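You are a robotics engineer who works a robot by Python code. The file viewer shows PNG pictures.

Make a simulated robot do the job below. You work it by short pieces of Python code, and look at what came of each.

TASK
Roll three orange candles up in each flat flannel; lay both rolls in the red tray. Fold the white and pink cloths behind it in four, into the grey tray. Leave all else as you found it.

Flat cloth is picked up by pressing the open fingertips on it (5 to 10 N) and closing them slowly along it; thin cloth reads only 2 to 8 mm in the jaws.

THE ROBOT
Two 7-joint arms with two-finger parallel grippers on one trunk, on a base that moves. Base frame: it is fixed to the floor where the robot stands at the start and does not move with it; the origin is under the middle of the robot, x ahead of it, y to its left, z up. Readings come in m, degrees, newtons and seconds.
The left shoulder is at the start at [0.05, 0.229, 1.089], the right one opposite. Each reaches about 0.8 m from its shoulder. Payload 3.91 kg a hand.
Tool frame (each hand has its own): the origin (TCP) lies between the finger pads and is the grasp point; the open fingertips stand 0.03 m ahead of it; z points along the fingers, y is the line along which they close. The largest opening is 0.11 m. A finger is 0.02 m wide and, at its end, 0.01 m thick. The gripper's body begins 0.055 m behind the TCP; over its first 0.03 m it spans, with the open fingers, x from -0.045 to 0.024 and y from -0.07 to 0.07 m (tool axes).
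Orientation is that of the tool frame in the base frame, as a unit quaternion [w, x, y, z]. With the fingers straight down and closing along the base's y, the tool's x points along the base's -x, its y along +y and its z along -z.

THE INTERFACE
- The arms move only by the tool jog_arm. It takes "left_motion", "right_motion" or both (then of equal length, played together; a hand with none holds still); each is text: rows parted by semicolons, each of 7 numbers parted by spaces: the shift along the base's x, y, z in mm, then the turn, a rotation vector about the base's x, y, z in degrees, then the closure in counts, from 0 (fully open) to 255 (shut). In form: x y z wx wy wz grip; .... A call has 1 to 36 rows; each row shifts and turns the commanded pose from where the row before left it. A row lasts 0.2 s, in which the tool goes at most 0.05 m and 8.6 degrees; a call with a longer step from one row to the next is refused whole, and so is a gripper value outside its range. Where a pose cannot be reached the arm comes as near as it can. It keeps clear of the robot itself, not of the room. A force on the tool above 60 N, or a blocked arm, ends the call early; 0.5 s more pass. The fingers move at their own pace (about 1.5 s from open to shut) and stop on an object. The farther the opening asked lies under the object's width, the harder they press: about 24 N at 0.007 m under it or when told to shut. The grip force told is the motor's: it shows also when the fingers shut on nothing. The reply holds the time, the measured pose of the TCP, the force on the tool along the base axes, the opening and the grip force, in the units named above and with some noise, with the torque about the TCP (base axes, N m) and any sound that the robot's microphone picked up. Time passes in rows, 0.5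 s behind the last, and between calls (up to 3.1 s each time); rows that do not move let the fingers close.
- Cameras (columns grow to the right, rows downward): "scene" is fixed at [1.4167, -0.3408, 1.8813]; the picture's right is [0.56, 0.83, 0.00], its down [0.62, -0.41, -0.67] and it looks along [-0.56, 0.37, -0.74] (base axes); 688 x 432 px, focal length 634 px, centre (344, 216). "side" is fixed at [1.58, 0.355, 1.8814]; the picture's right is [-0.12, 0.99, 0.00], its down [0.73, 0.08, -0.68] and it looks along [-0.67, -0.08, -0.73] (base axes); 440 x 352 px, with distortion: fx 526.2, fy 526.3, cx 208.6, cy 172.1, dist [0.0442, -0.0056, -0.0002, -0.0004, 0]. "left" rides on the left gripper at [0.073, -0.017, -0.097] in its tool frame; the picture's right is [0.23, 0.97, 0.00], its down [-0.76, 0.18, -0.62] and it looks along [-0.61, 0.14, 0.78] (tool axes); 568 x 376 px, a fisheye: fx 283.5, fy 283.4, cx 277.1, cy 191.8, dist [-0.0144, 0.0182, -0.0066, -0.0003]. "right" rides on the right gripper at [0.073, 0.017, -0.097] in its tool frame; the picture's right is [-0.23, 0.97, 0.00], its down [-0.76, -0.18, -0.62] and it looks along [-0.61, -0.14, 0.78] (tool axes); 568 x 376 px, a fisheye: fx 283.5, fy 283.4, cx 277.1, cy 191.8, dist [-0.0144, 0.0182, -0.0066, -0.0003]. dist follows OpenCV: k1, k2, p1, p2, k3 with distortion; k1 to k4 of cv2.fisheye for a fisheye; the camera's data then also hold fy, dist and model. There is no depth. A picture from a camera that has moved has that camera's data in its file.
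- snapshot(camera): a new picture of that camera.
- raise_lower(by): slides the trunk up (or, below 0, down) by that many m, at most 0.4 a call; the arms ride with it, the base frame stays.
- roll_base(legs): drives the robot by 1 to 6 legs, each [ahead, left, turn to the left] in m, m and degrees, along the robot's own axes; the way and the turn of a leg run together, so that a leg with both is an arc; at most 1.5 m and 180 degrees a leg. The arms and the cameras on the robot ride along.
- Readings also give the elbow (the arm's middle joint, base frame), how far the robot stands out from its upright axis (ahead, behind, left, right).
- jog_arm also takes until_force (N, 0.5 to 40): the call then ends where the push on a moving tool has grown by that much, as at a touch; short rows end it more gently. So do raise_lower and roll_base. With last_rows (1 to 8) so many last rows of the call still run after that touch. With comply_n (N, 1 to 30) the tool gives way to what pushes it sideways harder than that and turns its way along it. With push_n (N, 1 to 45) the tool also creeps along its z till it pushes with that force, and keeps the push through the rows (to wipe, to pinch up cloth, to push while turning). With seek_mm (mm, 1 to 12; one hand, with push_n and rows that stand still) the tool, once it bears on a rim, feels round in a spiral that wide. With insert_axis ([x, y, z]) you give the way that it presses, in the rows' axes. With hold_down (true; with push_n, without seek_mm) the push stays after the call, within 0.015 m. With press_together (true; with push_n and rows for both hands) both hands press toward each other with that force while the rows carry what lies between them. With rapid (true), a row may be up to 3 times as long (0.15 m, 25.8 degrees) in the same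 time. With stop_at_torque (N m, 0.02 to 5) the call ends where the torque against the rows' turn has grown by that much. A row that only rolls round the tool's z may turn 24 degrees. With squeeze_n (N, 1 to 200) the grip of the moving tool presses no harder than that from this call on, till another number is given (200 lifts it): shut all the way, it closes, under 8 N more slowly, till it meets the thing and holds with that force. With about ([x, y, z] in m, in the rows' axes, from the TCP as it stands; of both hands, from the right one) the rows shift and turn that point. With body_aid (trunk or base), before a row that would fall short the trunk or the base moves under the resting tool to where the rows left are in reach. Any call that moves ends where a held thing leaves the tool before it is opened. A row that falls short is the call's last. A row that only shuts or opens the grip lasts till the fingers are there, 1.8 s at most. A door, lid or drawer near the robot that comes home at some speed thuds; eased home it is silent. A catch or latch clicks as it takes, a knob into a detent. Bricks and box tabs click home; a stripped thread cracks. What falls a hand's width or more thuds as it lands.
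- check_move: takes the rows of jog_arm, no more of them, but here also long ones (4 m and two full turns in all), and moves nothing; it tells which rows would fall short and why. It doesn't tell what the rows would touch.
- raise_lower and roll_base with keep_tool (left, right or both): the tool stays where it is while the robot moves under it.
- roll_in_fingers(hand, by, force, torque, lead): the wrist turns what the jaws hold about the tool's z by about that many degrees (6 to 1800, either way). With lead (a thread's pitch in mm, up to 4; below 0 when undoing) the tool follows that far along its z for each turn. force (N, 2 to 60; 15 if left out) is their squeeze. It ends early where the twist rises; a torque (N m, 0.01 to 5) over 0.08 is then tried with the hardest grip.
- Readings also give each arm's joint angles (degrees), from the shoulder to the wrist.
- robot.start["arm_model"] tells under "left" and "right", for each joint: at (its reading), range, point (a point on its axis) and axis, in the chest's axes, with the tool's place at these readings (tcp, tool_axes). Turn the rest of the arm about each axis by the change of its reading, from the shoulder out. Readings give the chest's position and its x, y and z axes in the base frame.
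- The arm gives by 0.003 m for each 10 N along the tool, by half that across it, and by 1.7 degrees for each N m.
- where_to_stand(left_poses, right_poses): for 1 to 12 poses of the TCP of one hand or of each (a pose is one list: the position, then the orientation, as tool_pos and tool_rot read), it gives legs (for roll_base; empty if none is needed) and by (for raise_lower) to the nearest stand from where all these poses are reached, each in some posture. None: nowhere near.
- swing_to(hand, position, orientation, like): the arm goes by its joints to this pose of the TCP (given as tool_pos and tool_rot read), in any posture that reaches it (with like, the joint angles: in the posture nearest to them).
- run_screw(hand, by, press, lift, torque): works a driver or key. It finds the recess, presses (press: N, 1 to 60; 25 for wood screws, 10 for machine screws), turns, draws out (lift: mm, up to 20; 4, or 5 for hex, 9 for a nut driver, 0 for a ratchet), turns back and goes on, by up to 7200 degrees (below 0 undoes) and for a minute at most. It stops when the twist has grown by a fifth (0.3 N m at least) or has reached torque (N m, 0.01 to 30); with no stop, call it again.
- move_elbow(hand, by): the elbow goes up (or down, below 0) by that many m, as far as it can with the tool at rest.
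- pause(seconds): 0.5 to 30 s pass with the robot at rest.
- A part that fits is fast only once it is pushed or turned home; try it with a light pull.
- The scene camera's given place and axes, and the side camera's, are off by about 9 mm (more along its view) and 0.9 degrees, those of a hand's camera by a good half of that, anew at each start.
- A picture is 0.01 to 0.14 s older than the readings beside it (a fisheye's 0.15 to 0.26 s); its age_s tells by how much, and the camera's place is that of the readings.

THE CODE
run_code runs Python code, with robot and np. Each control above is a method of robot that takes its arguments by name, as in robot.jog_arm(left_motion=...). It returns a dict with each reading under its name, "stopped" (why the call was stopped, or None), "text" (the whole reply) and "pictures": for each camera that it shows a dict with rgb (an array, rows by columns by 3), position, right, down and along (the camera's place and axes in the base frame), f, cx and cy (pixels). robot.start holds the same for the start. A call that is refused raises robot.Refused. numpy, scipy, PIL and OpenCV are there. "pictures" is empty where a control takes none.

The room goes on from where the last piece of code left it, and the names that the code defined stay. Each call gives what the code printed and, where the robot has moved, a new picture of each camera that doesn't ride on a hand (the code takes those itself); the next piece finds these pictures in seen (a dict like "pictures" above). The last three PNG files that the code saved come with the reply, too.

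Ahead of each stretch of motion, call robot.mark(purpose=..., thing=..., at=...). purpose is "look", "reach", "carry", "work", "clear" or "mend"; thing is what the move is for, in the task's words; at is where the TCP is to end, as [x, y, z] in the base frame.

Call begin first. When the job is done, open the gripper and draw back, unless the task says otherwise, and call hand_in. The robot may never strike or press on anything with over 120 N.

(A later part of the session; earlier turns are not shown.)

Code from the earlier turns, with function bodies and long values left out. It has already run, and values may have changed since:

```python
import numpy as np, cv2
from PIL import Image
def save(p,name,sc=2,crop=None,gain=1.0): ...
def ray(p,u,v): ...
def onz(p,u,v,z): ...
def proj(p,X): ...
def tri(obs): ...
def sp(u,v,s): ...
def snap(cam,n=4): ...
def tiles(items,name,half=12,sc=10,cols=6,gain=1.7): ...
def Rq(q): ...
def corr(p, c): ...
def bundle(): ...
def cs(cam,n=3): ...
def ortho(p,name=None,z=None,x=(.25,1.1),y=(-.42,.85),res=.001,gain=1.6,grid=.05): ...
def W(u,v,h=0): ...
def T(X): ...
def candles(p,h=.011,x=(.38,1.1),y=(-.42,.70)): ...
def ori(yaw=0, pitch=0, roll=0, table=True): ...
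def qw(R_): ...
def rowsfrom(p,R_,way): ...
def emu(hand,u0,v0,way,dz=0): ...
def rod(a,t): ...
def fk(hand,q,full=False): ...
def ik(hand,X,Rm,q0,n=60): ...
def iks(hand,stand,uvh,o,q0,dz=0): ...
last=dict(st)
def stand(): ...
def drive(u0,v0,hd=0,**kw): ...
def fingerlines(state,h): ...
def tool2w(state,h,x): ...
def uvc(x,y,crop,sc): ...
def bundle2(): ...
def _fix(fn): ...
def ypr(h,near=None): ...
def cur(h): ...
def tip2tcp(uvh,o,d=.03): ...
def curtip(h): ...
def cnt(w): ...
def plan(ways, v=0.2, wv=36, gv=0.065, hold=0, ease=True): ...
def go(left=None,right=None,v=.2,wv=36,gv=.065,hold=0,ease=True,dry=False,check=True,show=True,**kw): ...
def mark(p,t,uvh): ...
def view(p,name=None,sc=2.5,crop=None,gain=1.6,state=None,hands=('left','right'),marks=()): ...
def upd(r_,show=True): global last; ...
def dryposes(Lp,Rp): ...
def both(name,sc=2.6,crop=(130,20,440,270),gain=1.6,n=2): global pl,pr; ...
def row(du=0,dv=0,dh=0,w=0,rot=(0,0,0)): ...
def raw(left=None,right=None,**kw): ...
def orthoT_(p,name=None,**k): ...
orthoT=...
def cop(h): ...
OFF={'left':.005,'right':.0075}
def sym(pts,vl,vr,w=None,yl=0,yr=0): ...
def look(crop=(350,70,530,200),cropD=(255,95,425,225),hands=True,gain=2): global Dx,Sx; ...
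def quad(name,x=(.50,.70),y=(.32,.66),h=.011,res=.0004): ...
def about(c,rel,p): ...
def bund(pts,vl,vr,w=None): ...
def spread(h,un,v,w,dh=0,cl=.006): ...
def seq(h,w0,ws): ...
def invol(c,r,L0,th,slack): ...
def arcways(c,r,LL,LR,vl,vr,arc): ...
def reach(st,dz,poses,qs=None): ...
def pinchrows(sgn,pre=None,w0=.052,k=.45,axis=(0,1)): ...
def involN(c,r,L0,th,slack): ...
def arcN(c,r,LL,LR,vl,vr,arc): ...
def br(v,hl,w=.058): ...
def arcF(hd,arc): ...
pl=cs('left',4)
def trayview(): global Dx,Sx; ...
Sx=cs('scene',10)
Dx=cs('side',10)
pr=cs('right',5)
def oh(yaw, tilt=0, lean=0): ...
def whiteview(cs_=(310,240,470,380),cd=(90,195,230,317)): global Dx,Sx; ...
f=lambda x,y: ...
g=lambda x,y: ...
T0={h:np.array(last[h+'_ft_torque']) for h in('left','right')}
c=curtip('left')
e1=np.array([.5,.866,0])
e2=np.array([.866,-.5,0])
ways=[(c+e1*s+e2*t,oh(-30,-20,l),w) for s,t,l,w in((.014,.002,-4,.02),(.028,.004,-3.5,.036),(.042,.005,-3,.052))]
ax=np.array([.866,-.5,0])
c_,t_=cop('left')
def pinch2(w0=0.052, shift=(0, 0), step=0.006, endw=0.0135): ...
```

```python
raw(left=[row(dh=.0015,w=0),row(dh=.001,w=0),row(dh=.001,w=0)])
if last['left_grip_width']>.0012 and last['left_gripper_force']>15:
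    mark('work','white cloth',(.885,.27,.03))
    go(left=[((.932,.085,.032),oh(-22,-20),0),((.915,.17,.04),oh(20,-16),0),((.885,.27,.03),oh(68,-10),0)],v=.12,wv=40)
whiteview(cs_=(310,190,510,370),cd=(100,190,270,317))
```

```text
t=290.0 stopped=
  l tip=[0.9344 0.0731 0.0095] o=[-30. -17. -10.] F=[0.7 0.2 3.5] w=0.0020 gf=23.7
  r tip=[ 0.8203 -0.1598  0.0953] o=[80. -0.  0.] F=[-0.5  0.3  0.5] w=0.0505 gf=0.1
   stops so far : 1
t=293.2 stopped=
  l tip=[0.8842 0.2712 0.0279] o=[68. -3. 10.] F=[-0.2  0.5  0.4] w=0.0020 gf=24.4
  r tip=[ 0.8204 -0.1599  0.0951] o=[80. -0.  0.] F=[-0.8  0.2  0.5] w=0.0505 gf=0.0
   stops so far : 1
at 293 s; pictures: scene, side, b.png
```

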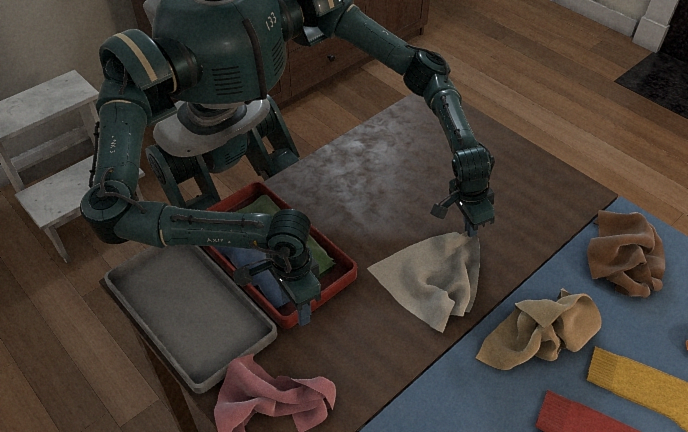

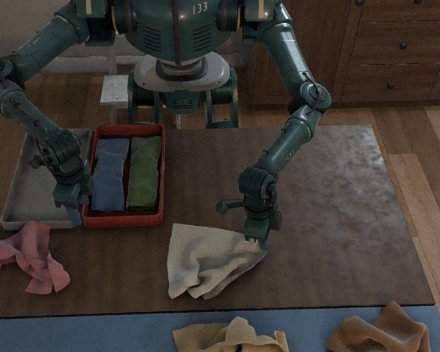

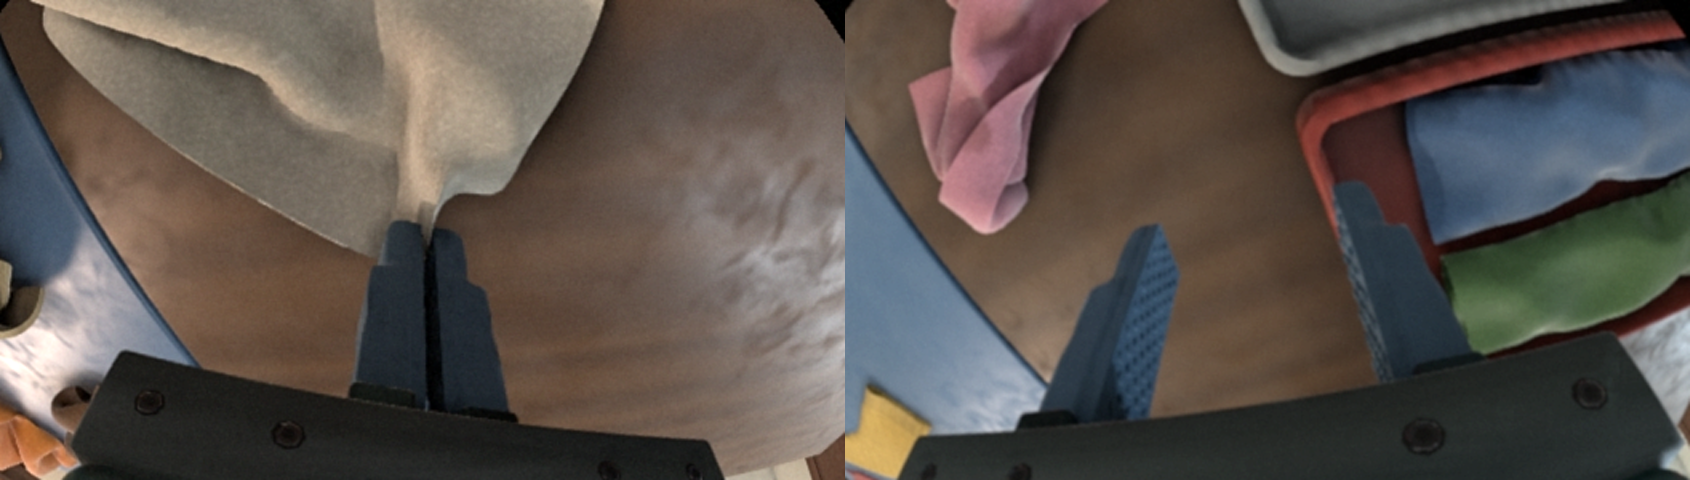

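```python
ims=[orthoT(p,h=.002,x=(.75,1.04),y=(0,.32),res=.0004,grid=.02,gain=1.8) for p in (Dx,Sx)]
Image.fromarray(np.hstack(ims)).save('c.png')
```

```text
at 293 s; pictures: c.png
```

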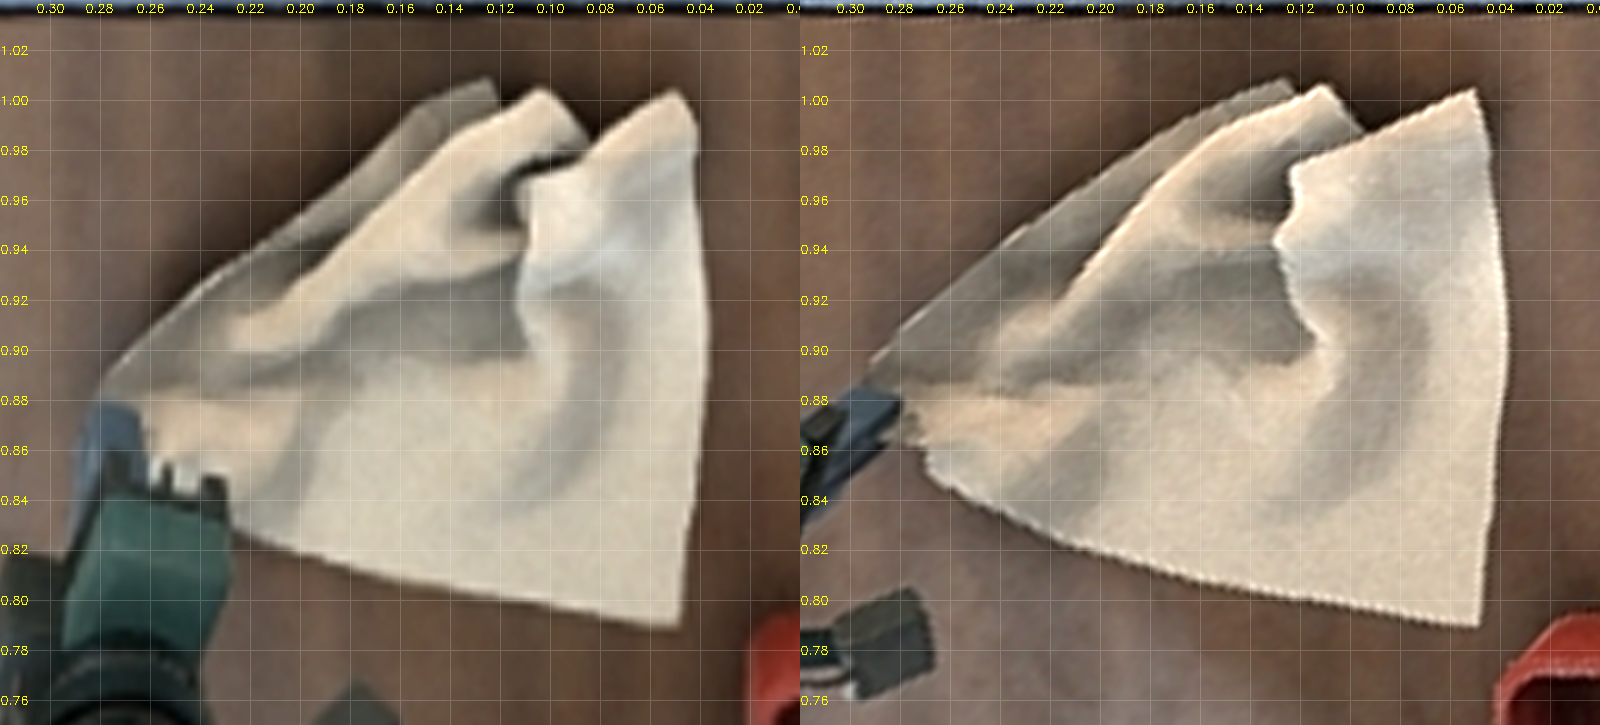

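```python
mark('reach','white cloth',(.822,.057,.007))
go(right=[((.822,-.02,.075),oh(83,0),.052),((.822,.057,.022),oh(84,0),.052)],v=.16)
both('b.png',sc=2.6)
orthoT(pr,'c.png',h=.007,x=(.76,.90),y=(0,.14),res=.0002,grid=.01,gain=1.6);
```

```text
t=295.5 stopped=
  l tip=[0.8823 0.2696 0.0292] o=[68. -4.  9.] F=[0.2 0.3 0.2] w=0.0020 gf=23.7
  r tip=[0.8215 0.0543 0.0443] o=[84.  1. -1.] F=[  0.8 -10.1  44.4] w=0.0505 gf=0.3
   stops so far : 1
at 295 s; pictures: scene, side, b.png, c.png
```

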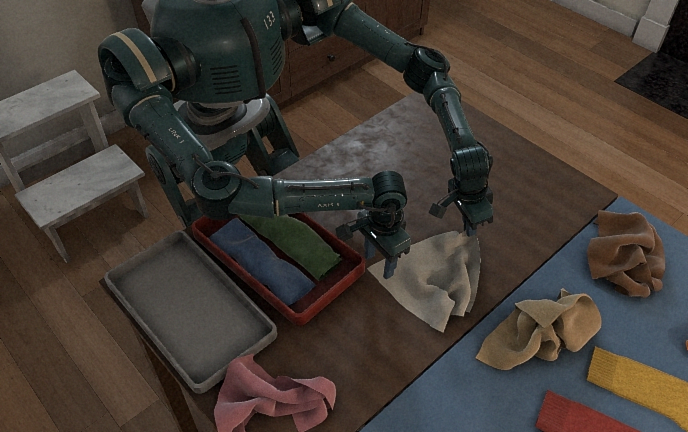

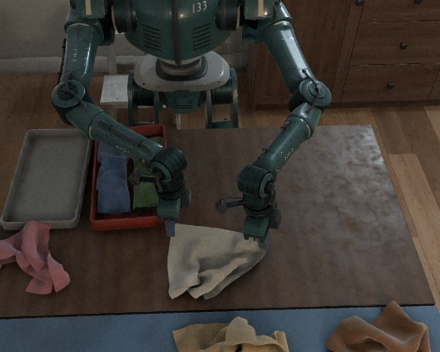

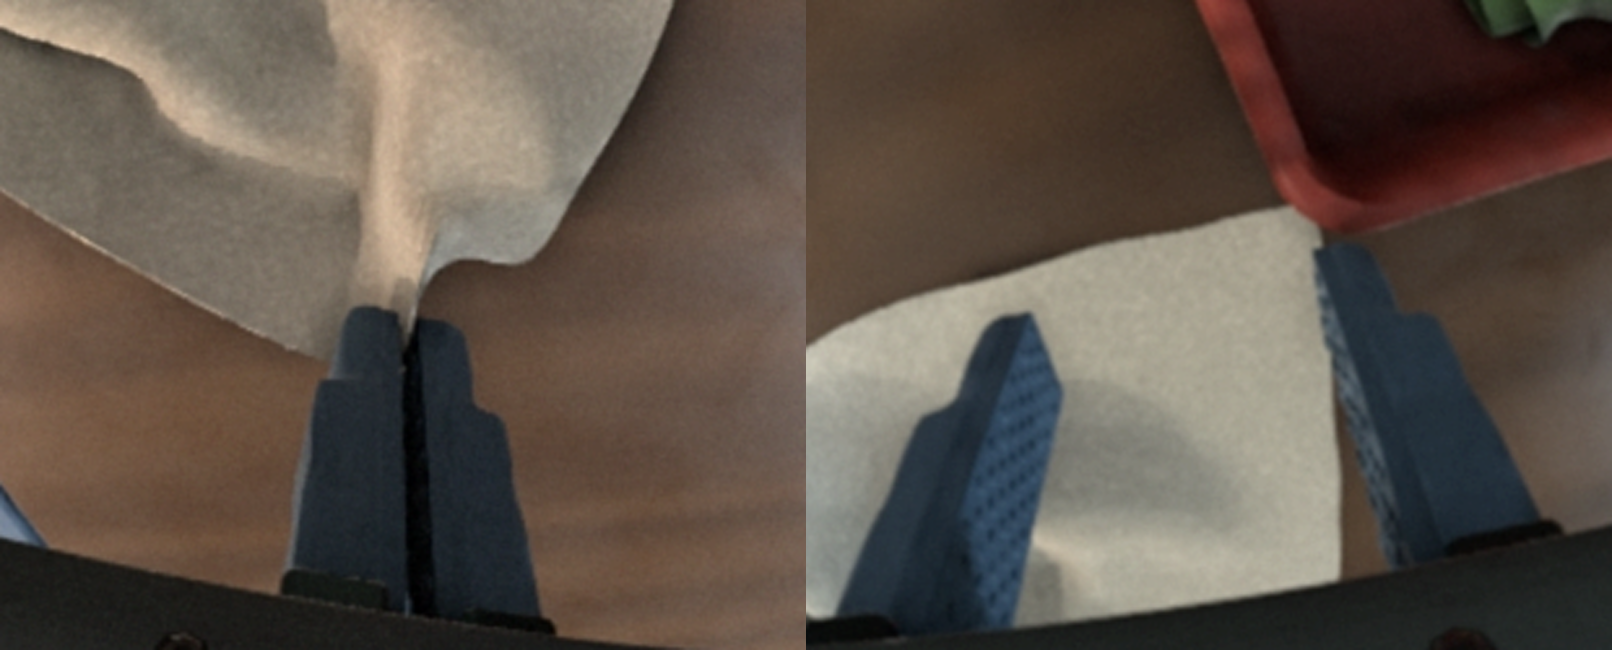

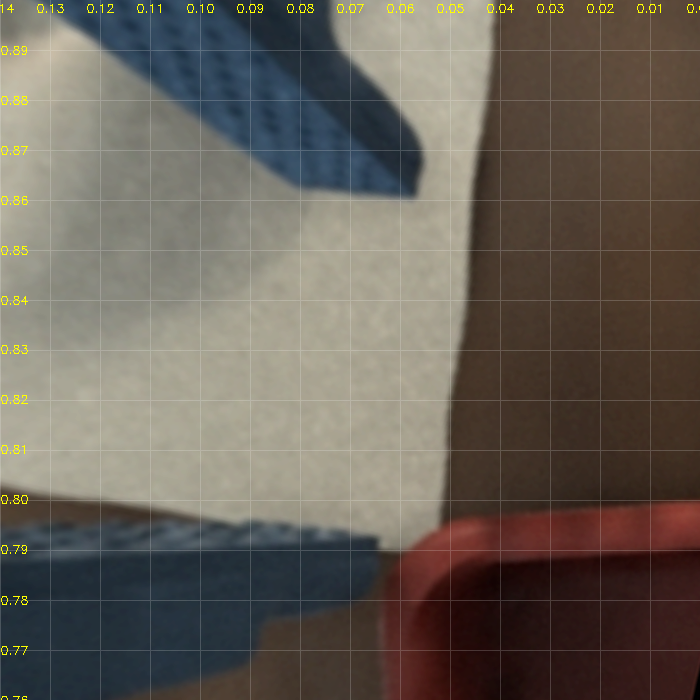

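```python
mark('mend','red tray',(.822,.055,.06))
raw(right=[row(dh=.02,w=.052),row(dh=.02,w=.052)])
Sx=cs('scene',6);Dx=cs('side',6)
ims=[orthoT(p,h=.042,x=(.43,.86),y=(-.22,.10),res=.0006,grid=.02,gain=2.2) for p in (Dx,Sx)]
Image.fromarray(np.hstack(ims)).save('c.png')
both('b.png',sc=1.6,crop=(20,0,548,300))
```

```text
t=296.4 stopped=
  l tip=[0.8846 0.2708 0.0284] o=[68. -4.  9.] F=[ 0.   0.5 -0.2] w=0.0020 gf=23.8
  r tip=[0.8219 0.0574 0.0621] o=[84.  0. -0.] F=[-0.7  0.2  0.2] w=0.0531 gf=0.1
   stops so far : 1
at 296 s; pictures: scene, side, c.png, b.png
```

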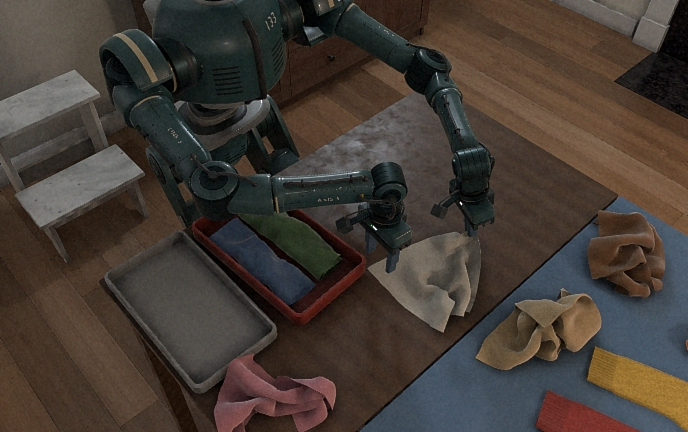

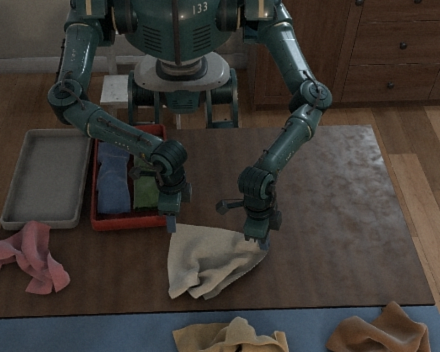

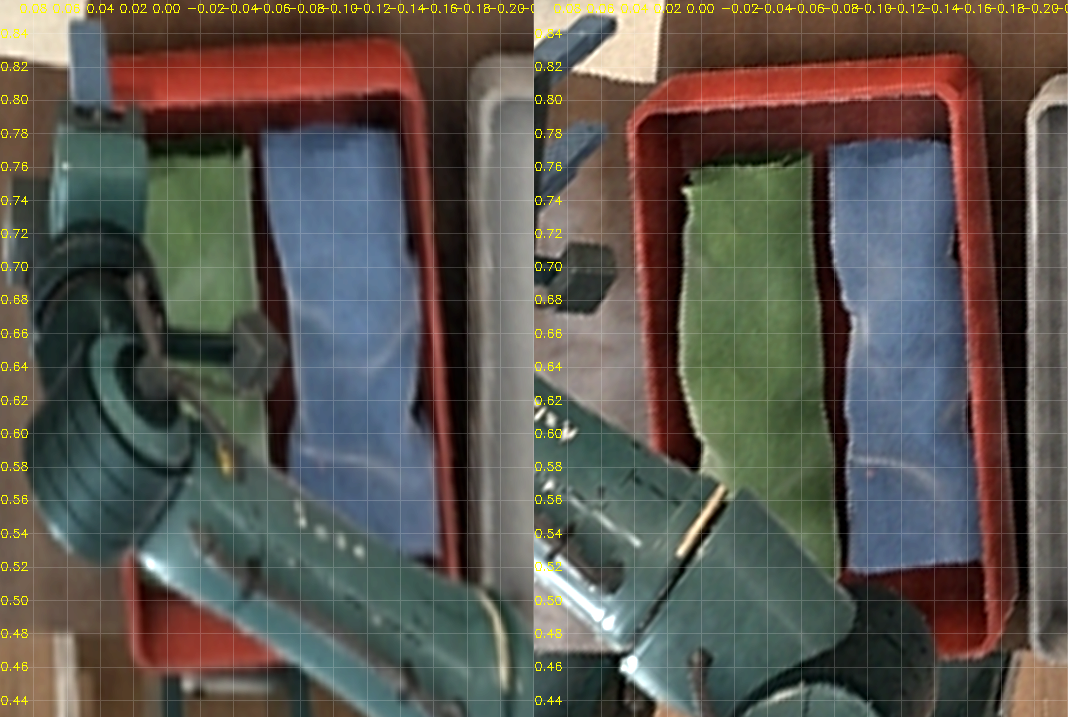

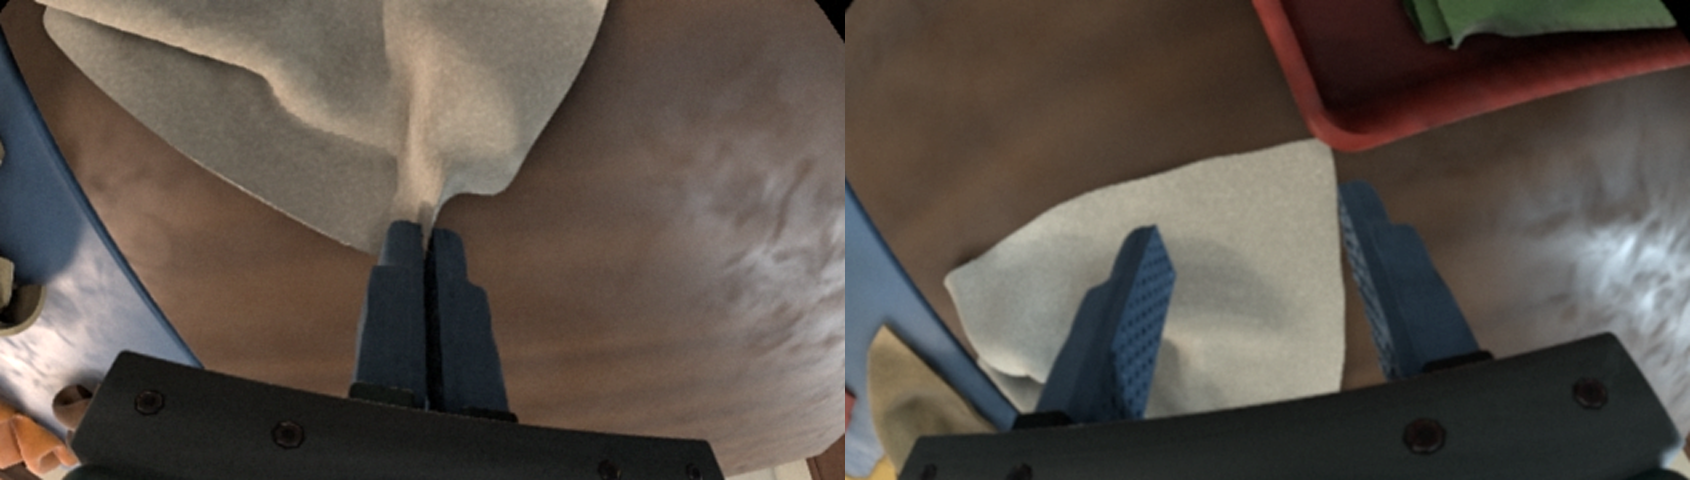

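```python
mark('mend','red tray',(.79,.034,.026))
go(right=[((.80,.072,.058),oh(88,0),.052),((.79,.068,.028),oh(90,0),.052)],v=.08)
r=go(right=[((.79,.034,.027),oh(90,0),.052)],v=.025,ease=False,until_force=12)
mark('reach','white cloth',(.822,.059,.007))
go(right=[((.795,.048,.027),oh(89,0),.052),((.821,.059,.021),oh(84,0),.052)],v=.07)
Sx=cs('scene',6);Dx=cs('side',6)
ims=[orthoT(p,h=.042,x=(.43,.86),y=(-.22,.10),res=.0006,grid=.02,gain=2.2) for p in (Dx,Sx)]
Image.fromarray(np.hstack(ims)).save('a.png')
both('b.png',sc=2.6)
orthoT(pr,'c.png',h=.007,x=(.76,.90),y=(0,.14),res=.0002,grid=.01,gain=1.6);
```

```text
t=297.8 stopped=
  l tip=[0.8846 0.2706 0.028 ] o=[68. -4.  9.] F=[-0.1  0.5 -0.3] w=0.0020 gf=23.1
  r tip=[0.7903 0.0676 0.0273] o=[90.  0.  0.] F=[-0.4  0.5  0.4] w=0.0531 gf=0.1
   stops so far : 1
t=299.6 stopped=
  l tip=[0.8846 0.2707 0.0279] o=[68. -4.  9.] F=[-0.2  0.6 -0.2] w=0.0020 gf=24.1
  r tip=[0.7894 0.0341 0.0282] o=[90.  0.  0.] F=[-0.5  2.   0.5] w=0.0531 gf=0.1
   stops so far : 1
t=301.0 stopped=
  l tip=[0.8846 0.2706 0.0279] o=[68. -4.  9.] F=[-0.1  0.5 -0.3] w=0.0020 gf=24.0
  r tip=[0.8209 0.0587 0.0207] o=[84.  0. -0.] F=[-0.6  0.3  0.3] w=0.0531 gf=0.0
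   stops so far : 1
at 301 s; pictures: scene, side, a.png, b.png, c.png
```

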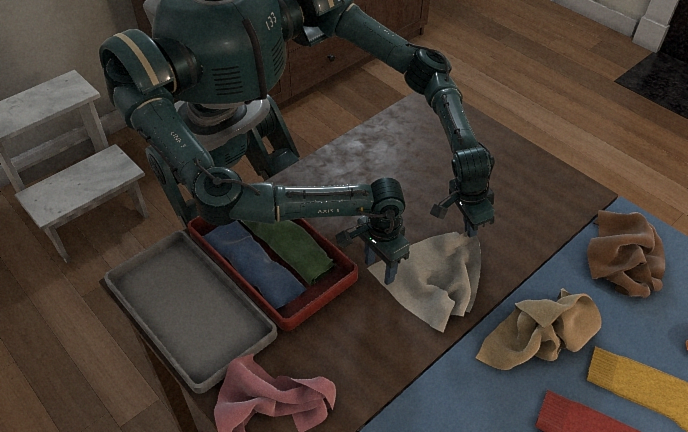

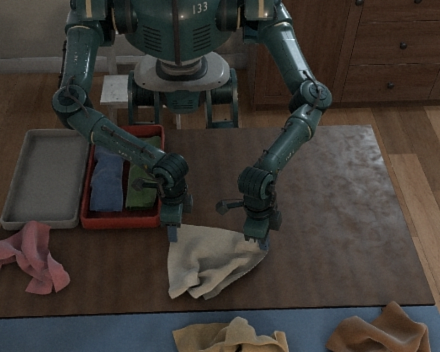

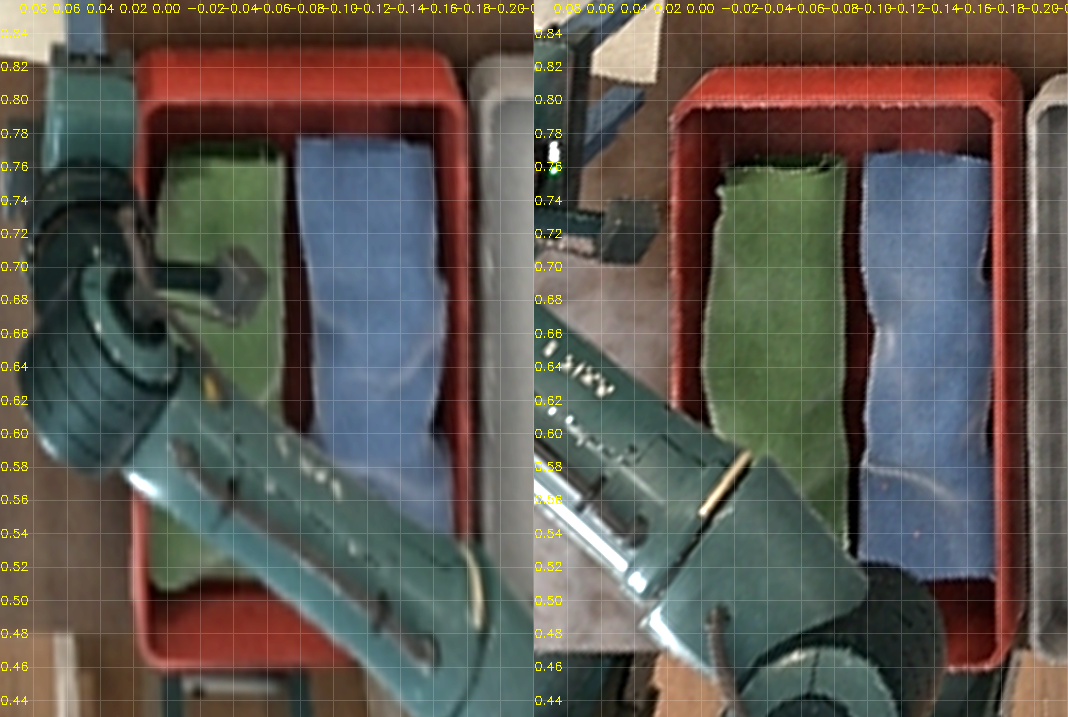

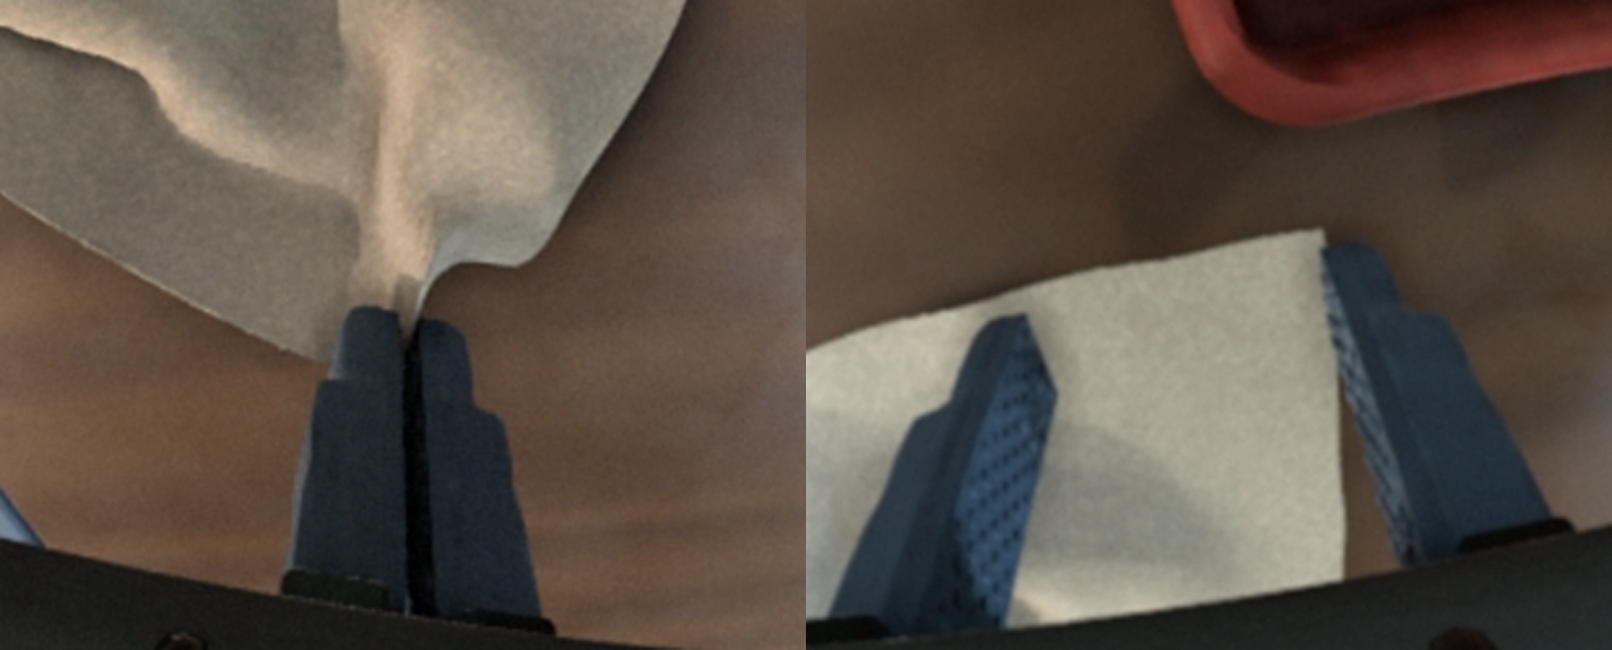

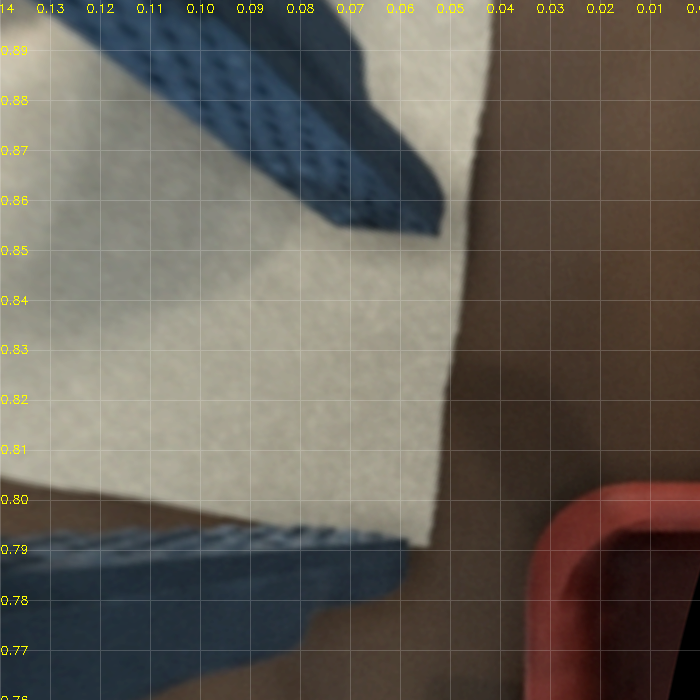

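```python
T0['right']=np.array(last['right_ft_torque'])
go(right=[((.8245,.0578,.0078),oh(84,0),.052)],v=.05)
raw(right=[row(w=.052)]*4,push_n=8,squeeze_n=200)
c_,t_=cop('right'); print(c_,t_)
both('b.png',sc=2.6)
```

```text
t=302.0 stopped=
  l tip=[0.8846 0.2706 0.0279] o=[68. -4.  9.] F=[ 0.   0.5 -0.2] w=0.0020 gf=24.3
  r tip=[0.825  0.058  0.0078] o=[84. -0.  0.] F=[-0.3  0.2  0.3] w=0.0531 gf=0.0
   stops so far : 1
t=303.0 stopped=
  l tip=[0.8842 0.2707 0.028 ] o=[68. -4.  9.] F=[-0.1  0.5  0.1] w=0.0020 gf=24.7
  r tip=[0.8252 0.0583 0.0069] o=[84. -0.  0.] F=[0.9 0.5 7.7] w=0.0519 gf=0.0
   left_mean force : [-0.15, 0.55, -0.11]
   right_mean force : [-0.28, -0.31, 6.64]
   stops so far : 1
[-0.0197  0.0061] [ 0.06  0.12 -0.01]
at 303 s; pictures: scene, side, b.png
```

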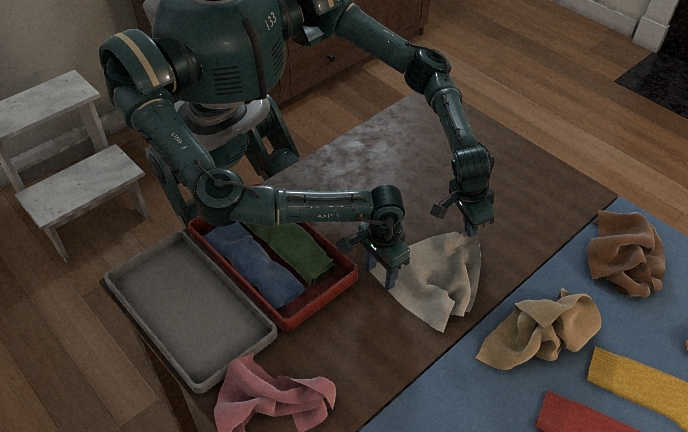

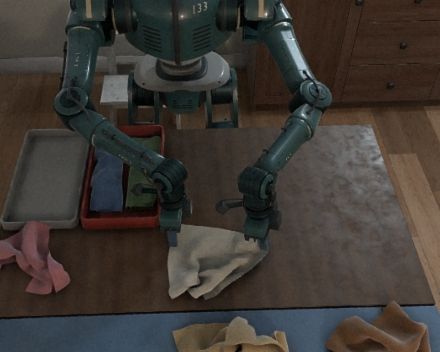

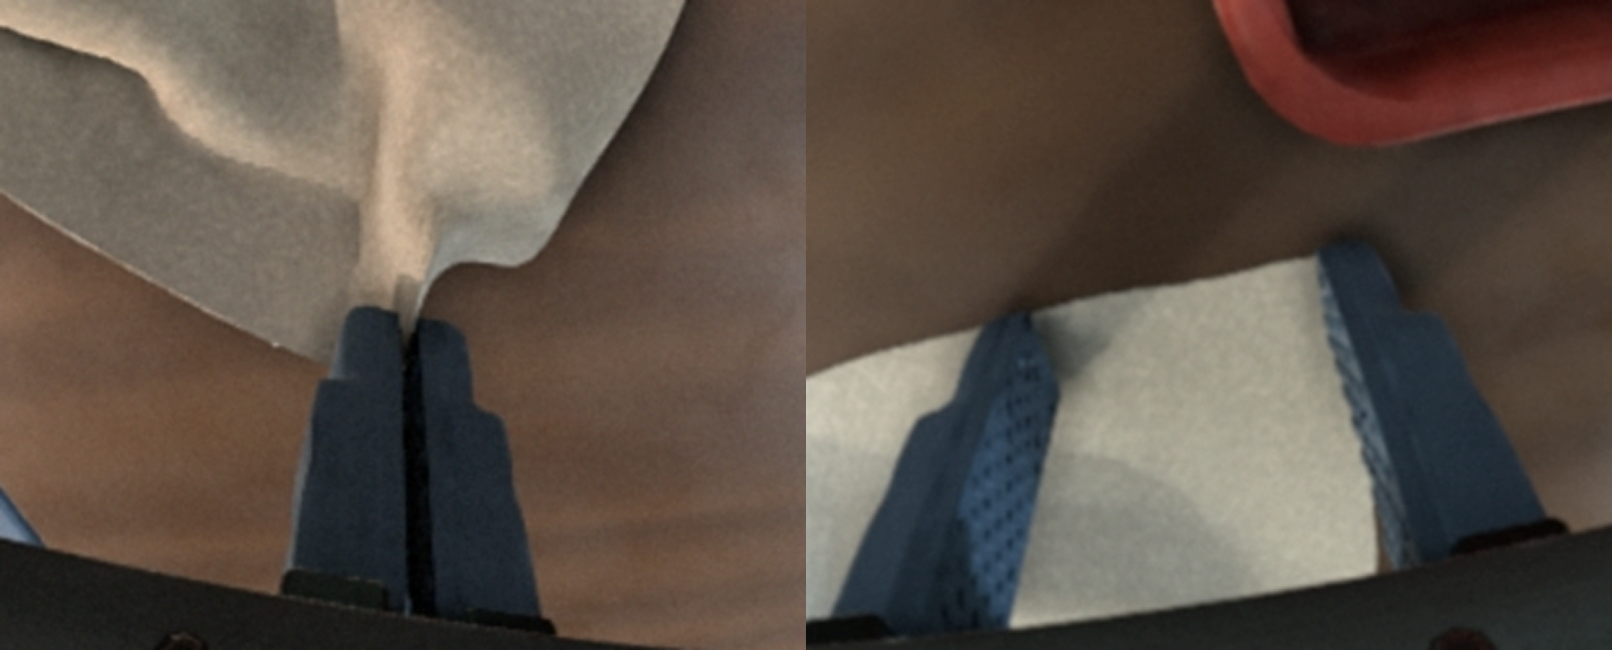

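```python
mark('work','white cloth',(.845,.056,.007))
raw(right=[row(w=.052,rot=(0,.45,0))]+pinch2(shift=(.42,-.04)),push_n=8)
if last['right_gripper_force']<15: raw(right=[row(dh=.0015,w=0),row(dh=.001,w=0)])
both('b.png',sc=2.6)
```

```text
t=305.4 stopped=
  l tip=[0.8841 0.2706 0.0284] o=[68. -4.  9.] F=[-0.1  0.5 -0.1] w=0.0020 gf=24.5
  r tip=[0.8452 0.0566 0.0068] o=[84.  0.  0.] F=[-2.3 -0.2  7.5] w=0.0062 gf=4.6
   left_mean force : [-0.02, 0.49, -0.19]
   right_mean force : [-2.32, -0.25, 7.79]
   stops so far : 1
t=306.2 stopped=
  l tip=[0.8844 0.2707 0.0282] o=[68. -4.  9.] F=[-0.1  0.7  0. ] w=0.0020 gf=24.2
  r tip=[0.8457 0.0562 0.0068] o=[84.  0.  0.] F=[-1.3  0.4  3.9] w=0.0021 gf=23.8
   stops so far : 1
at 306 s; pictures: scene, side, b.png
```

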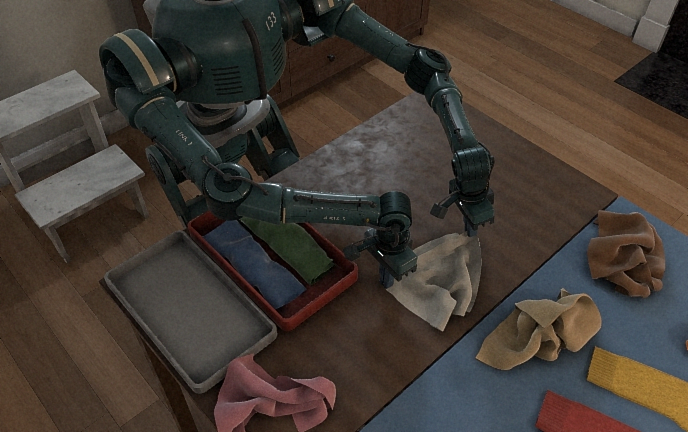

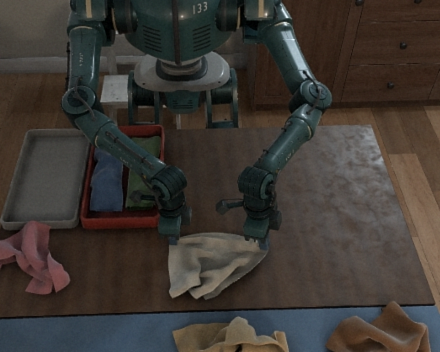

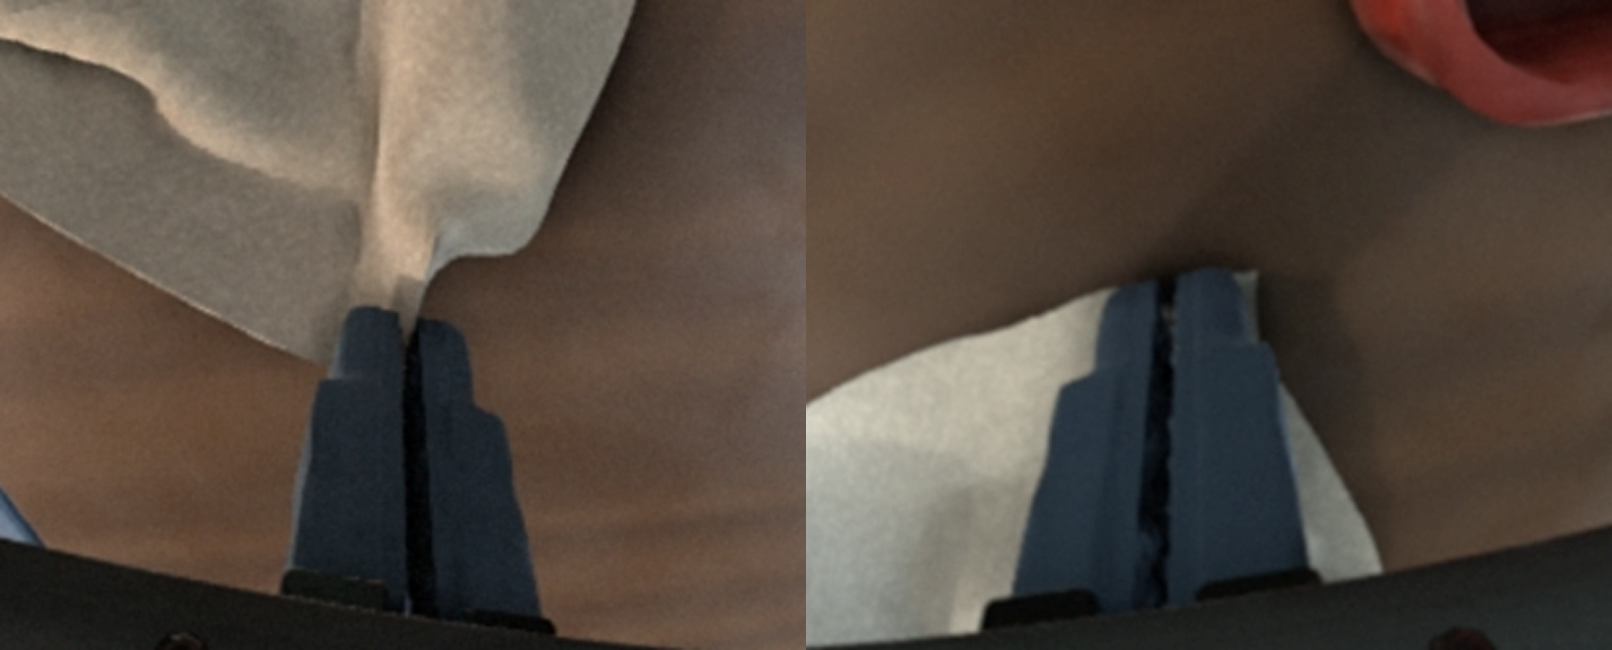

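```python
mark('work','white cloth',(.64,.215,.26))
go(left=[((.85,.285,.08),oh(80,-7),0),((.75,.315,.19),oh(88,-5),0),((.64,.329,.26),oh(90,-5),0)],
   right=[((.83,.064,.075),oh(86,0),0),((.75,.089,.19),oh(90,0),0),((.64,.101,.262),oh(90,0),0)],v=.2,hold=3)
def hangview(cs_=(290,60,520,330),cd=(140,60,320,290)):
    whiteview(cs_,cd)
def V2(cs_,cd,sc=4,sd=4.6,gain=2.0,hands=True):
    global Sx,Dx
    Sx=cs('scene',5);Dx=cs('side',5)
    a=view(Sx,crop=cs_,sc=sc,gain=gain);b=view(Dx,crop=cd,sc=sd,gain=gain)
    H=max(len(a),len(b)); pad=lambda x:np.pad(x,((0,H-len(x)),(0,0),(0,0)))
    Image.fromarray(np.hstack([pad(a),pad(b)])).save('a.png')
    if hands: both('b.png',sc=1.6,crop=(20,0,548,300))
V2((280,50,480,260),(150,50,310,230))
```

```text
t=308.9 stopped=
  l tip=[0.6402 0.3286 0.2598] o=[90. -0.  5.] F=[ 0.   0.4 -0.1] w=0.0020 gf=24.1
  r tip=[0.6397 0.1007 0.2603] o=[90.  0. -0.] F=[-0.3  0.3  0.1] w=0.0021 gf=23.7
   left_mean force : [-0.2, 0.36, -0.02]
   right_mean force : [-0.56, 0.33, 0.08]
   stops so far : 1
at 310 s; pictures: scene, side, a.png, b.png
```

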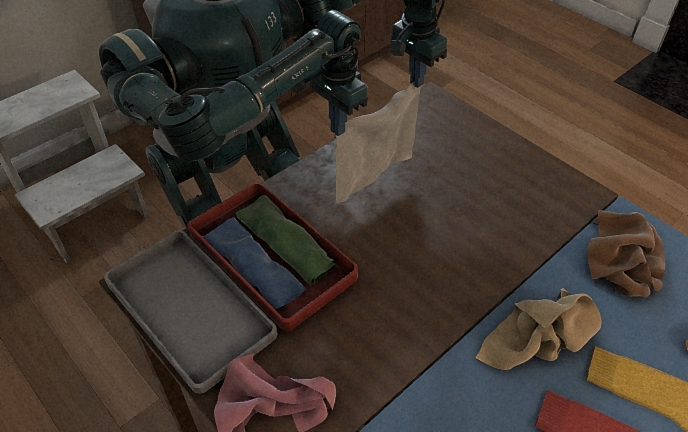

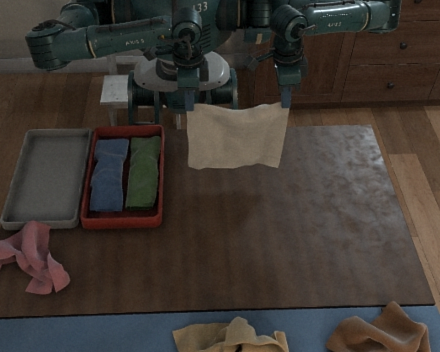

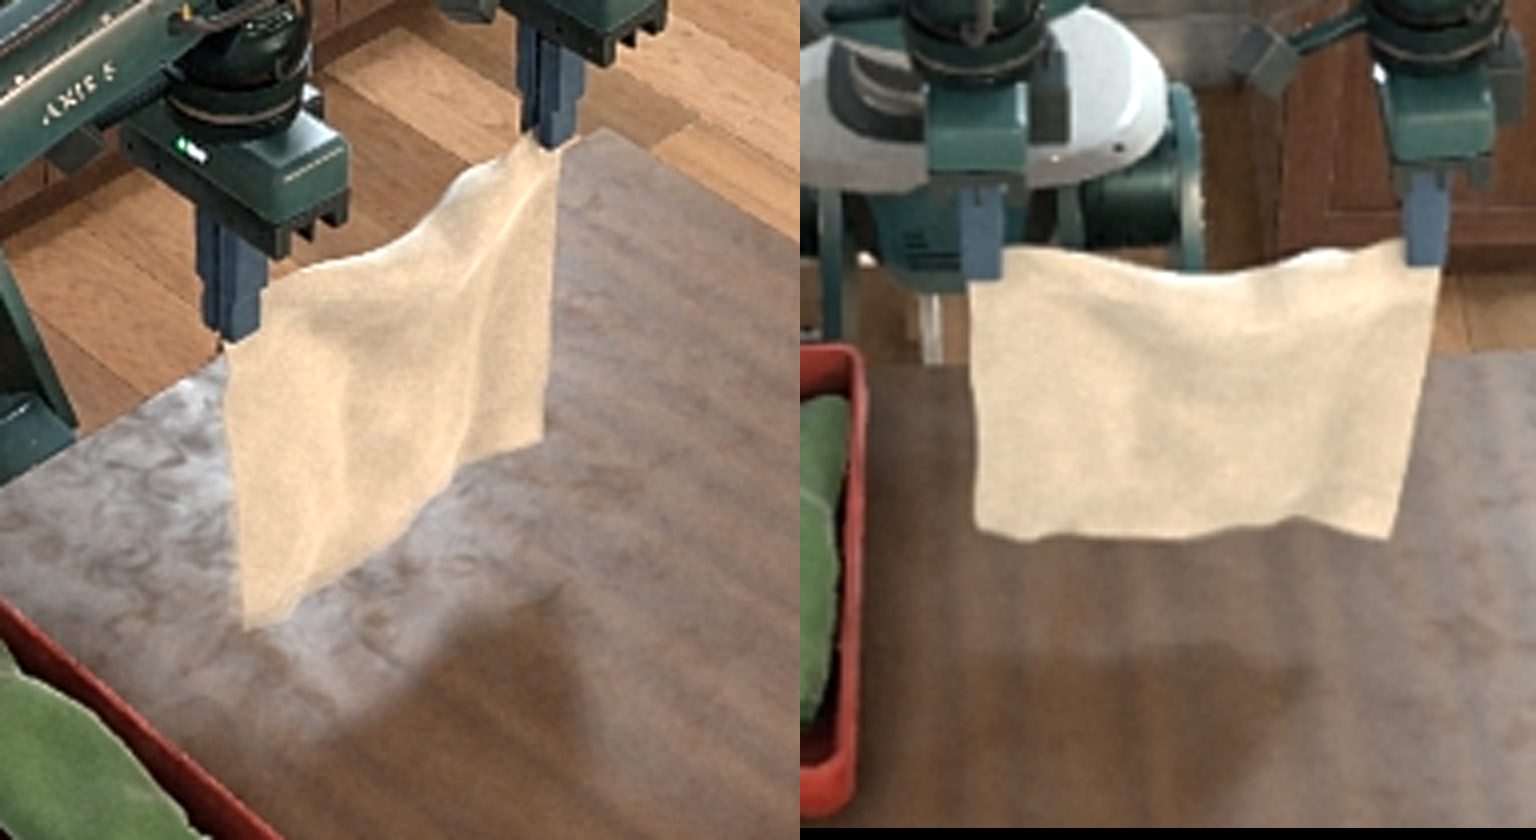

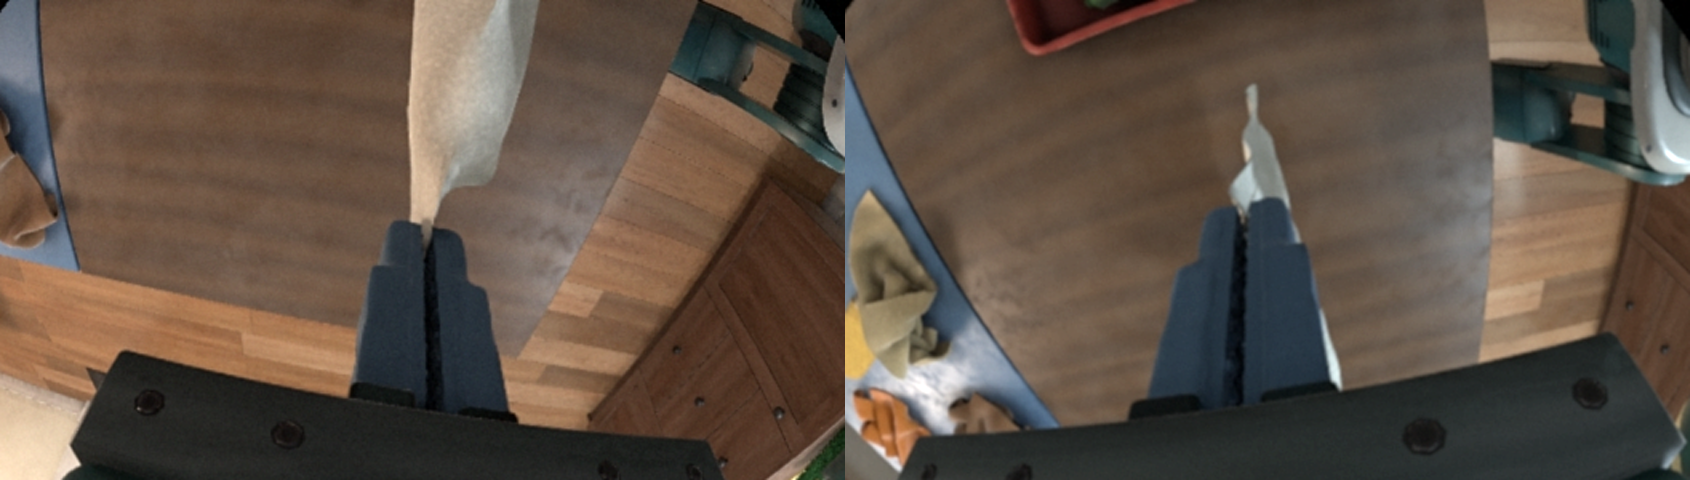

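```python
def sc2(x,y,crop,s): return (crop[0]+(x+.5)/s-.5,crop[1]+(y+.5)/s-.5)
for n,a,b in(('D',(246,631),(976-800,524)),('C',(545,440),(1391-800,541)),('mid',(400,533),(1180-800,540))):
    X,e=tri([(Sx,*sc2(*a,(280,50),4)),(Dx,*sc2(*b,(150,50),4.6))]); print(n,T(X).round(4),e)
```

```text
D [0.663  0.0877 0.0751] [0.009, 0.009]
C [0.6628 0.3275 0.0595] [0.0042, 0.0042]
mid [0.6644 0.2056 0.0657] [0.0045, 0.0045]
at 310 s; pictures: none, as the robot has not moved
```

```python
def pairways(pts,phi,cen,half,tilts=(-5,0),yaw0=(90,90),shift=None):
    # pts: (s,h[,skew]); s along the outward normal n (towards the open edge); phi: turn of the pair from facing the robot
    out={'left':[],'right':[]}
    for p in pts:
        s,h=p[:2]; k=p[2] if len(p)>2 else 0; f=np.radians(p[3] if len(p)>3 else phi)
        n=np.array([-np.cos(f),-np.sin(f)]); t=np.array([-np.sin(f),np.cos(f)])
        for hn,sg,ti,y0 in(('left',1,tilts[0],yaw0[0]),('right',-1,tilts[1],yaw0[1])):
            q=np.array(cen)+n*s+t*(sg*half+k)
            out[hn].append(((q[0],q[1],h+OFF[hn]),oh(y0+np.degrees(f),ti),None))
    return out
for phi,cen in((-90,(.70,.225)),(-75,(.69,.225)),(-60,(.675,.23))):
    pw=pairways([(0,.25,0,phi/2),(.03,.22),(-.07,.125),(-.14,.06),(-.06,0)],phi,cen,.117)
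    print(phi,dryposes([(p,o) for p,o,w in pw['left']],[(p,o) for p,o,w in pw['right']])[:420])
```

```text
-90 every row is in reach
-75 every row is in reach
-60 every row is in reach
at 312 s; pictures: scene, side
```

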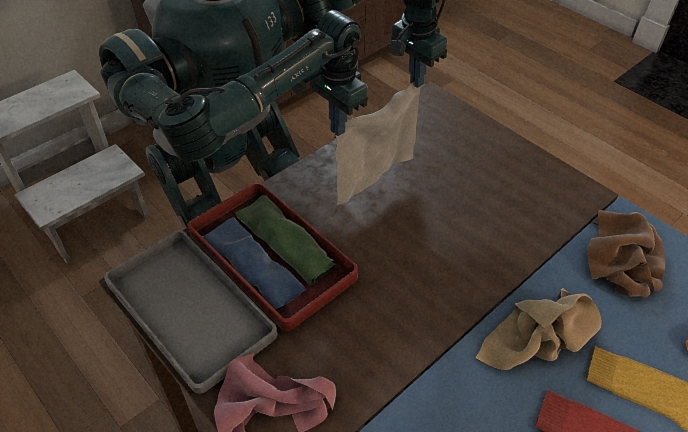

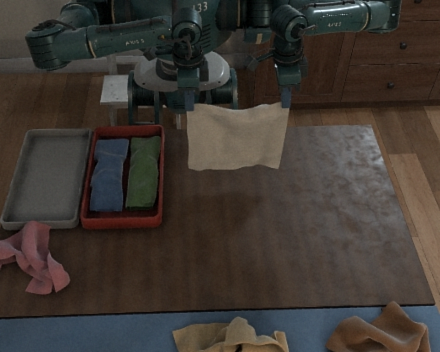

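```python
cen=(.70,.225)
def turnways(c0,c1,f0,f1,h0,h1,half,n=4,tilts=(-5,0),yaw0=(90,90)):
    out={'left':[],'right':[]}
    for i in range(1,n+1):
        a=i/n; c=np.array(c0)*(1-a)+np.array(c1)*a
        w_=pairways([(0,h0+(h1-h0)*a)],f0+(f1-f0)*a,c,half,tilts,yaw0)
        for k in out: out[k]+=w_[k]
    return out
def cat(*ds): return {k:sum([d[k] for d in ds],[]) for k in ds[0]}
w1=turnways((.64,.215),(.70,.262),0,-90,.255,.222,.1165)
w2=pairways([(.028,.203),(0,.186),(-.06,.135),(-.125,.076)],-90,cen,.117)
mark('work','white cloth',(.70,.10,.08))
go(**cat(w1,w2),v=[.15]*4+[.06,.07,.09,.09],wv=36)
V2((300,110,490,320),(130,90,300,270))
def orth2(x,y,h=.002,res=.0005,name='c.png',gain=1.8,hands=False):
    ims=[orthoT(p,h=h,x=x,y=y,res=res,grid=.02,gain=gain) for p in (Dx,Sx)]
    n=min(len(i) for i in ims);m=min(i.shape[1] for i in ims)
    im=np.hstack([i[:n,:m] for i in ims])
    if hands:
        im2=np.hstack([orthoT(p,h=h+o,x=x,y=y,res=res,grid=.02,gain=1.6)[:n,:m] for p,o in((pl,.004),(pr,.006))]); im=np.vstack([im,im2])
    Image.fromarray(im).save(name)
orth2((.54,.86),(.02,.30),hands=True)
```

```text
t=318.1 stopped=
  l tip=[0.8174 0.1002 0.0803] o=[ 0. -5.  0.] F=[-0.1  0.5 -0.2] w=0.0020 gf=23.8
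  r tip=[0.5824 0.0994 0.0827] o=[0. 0. 0.] F=[-0.5  0.1  0.2] w=0.0020 gf=24.3
   stops so far : 1
at 318 s; pictures: scene, side, a.png, b.png, c.png
```

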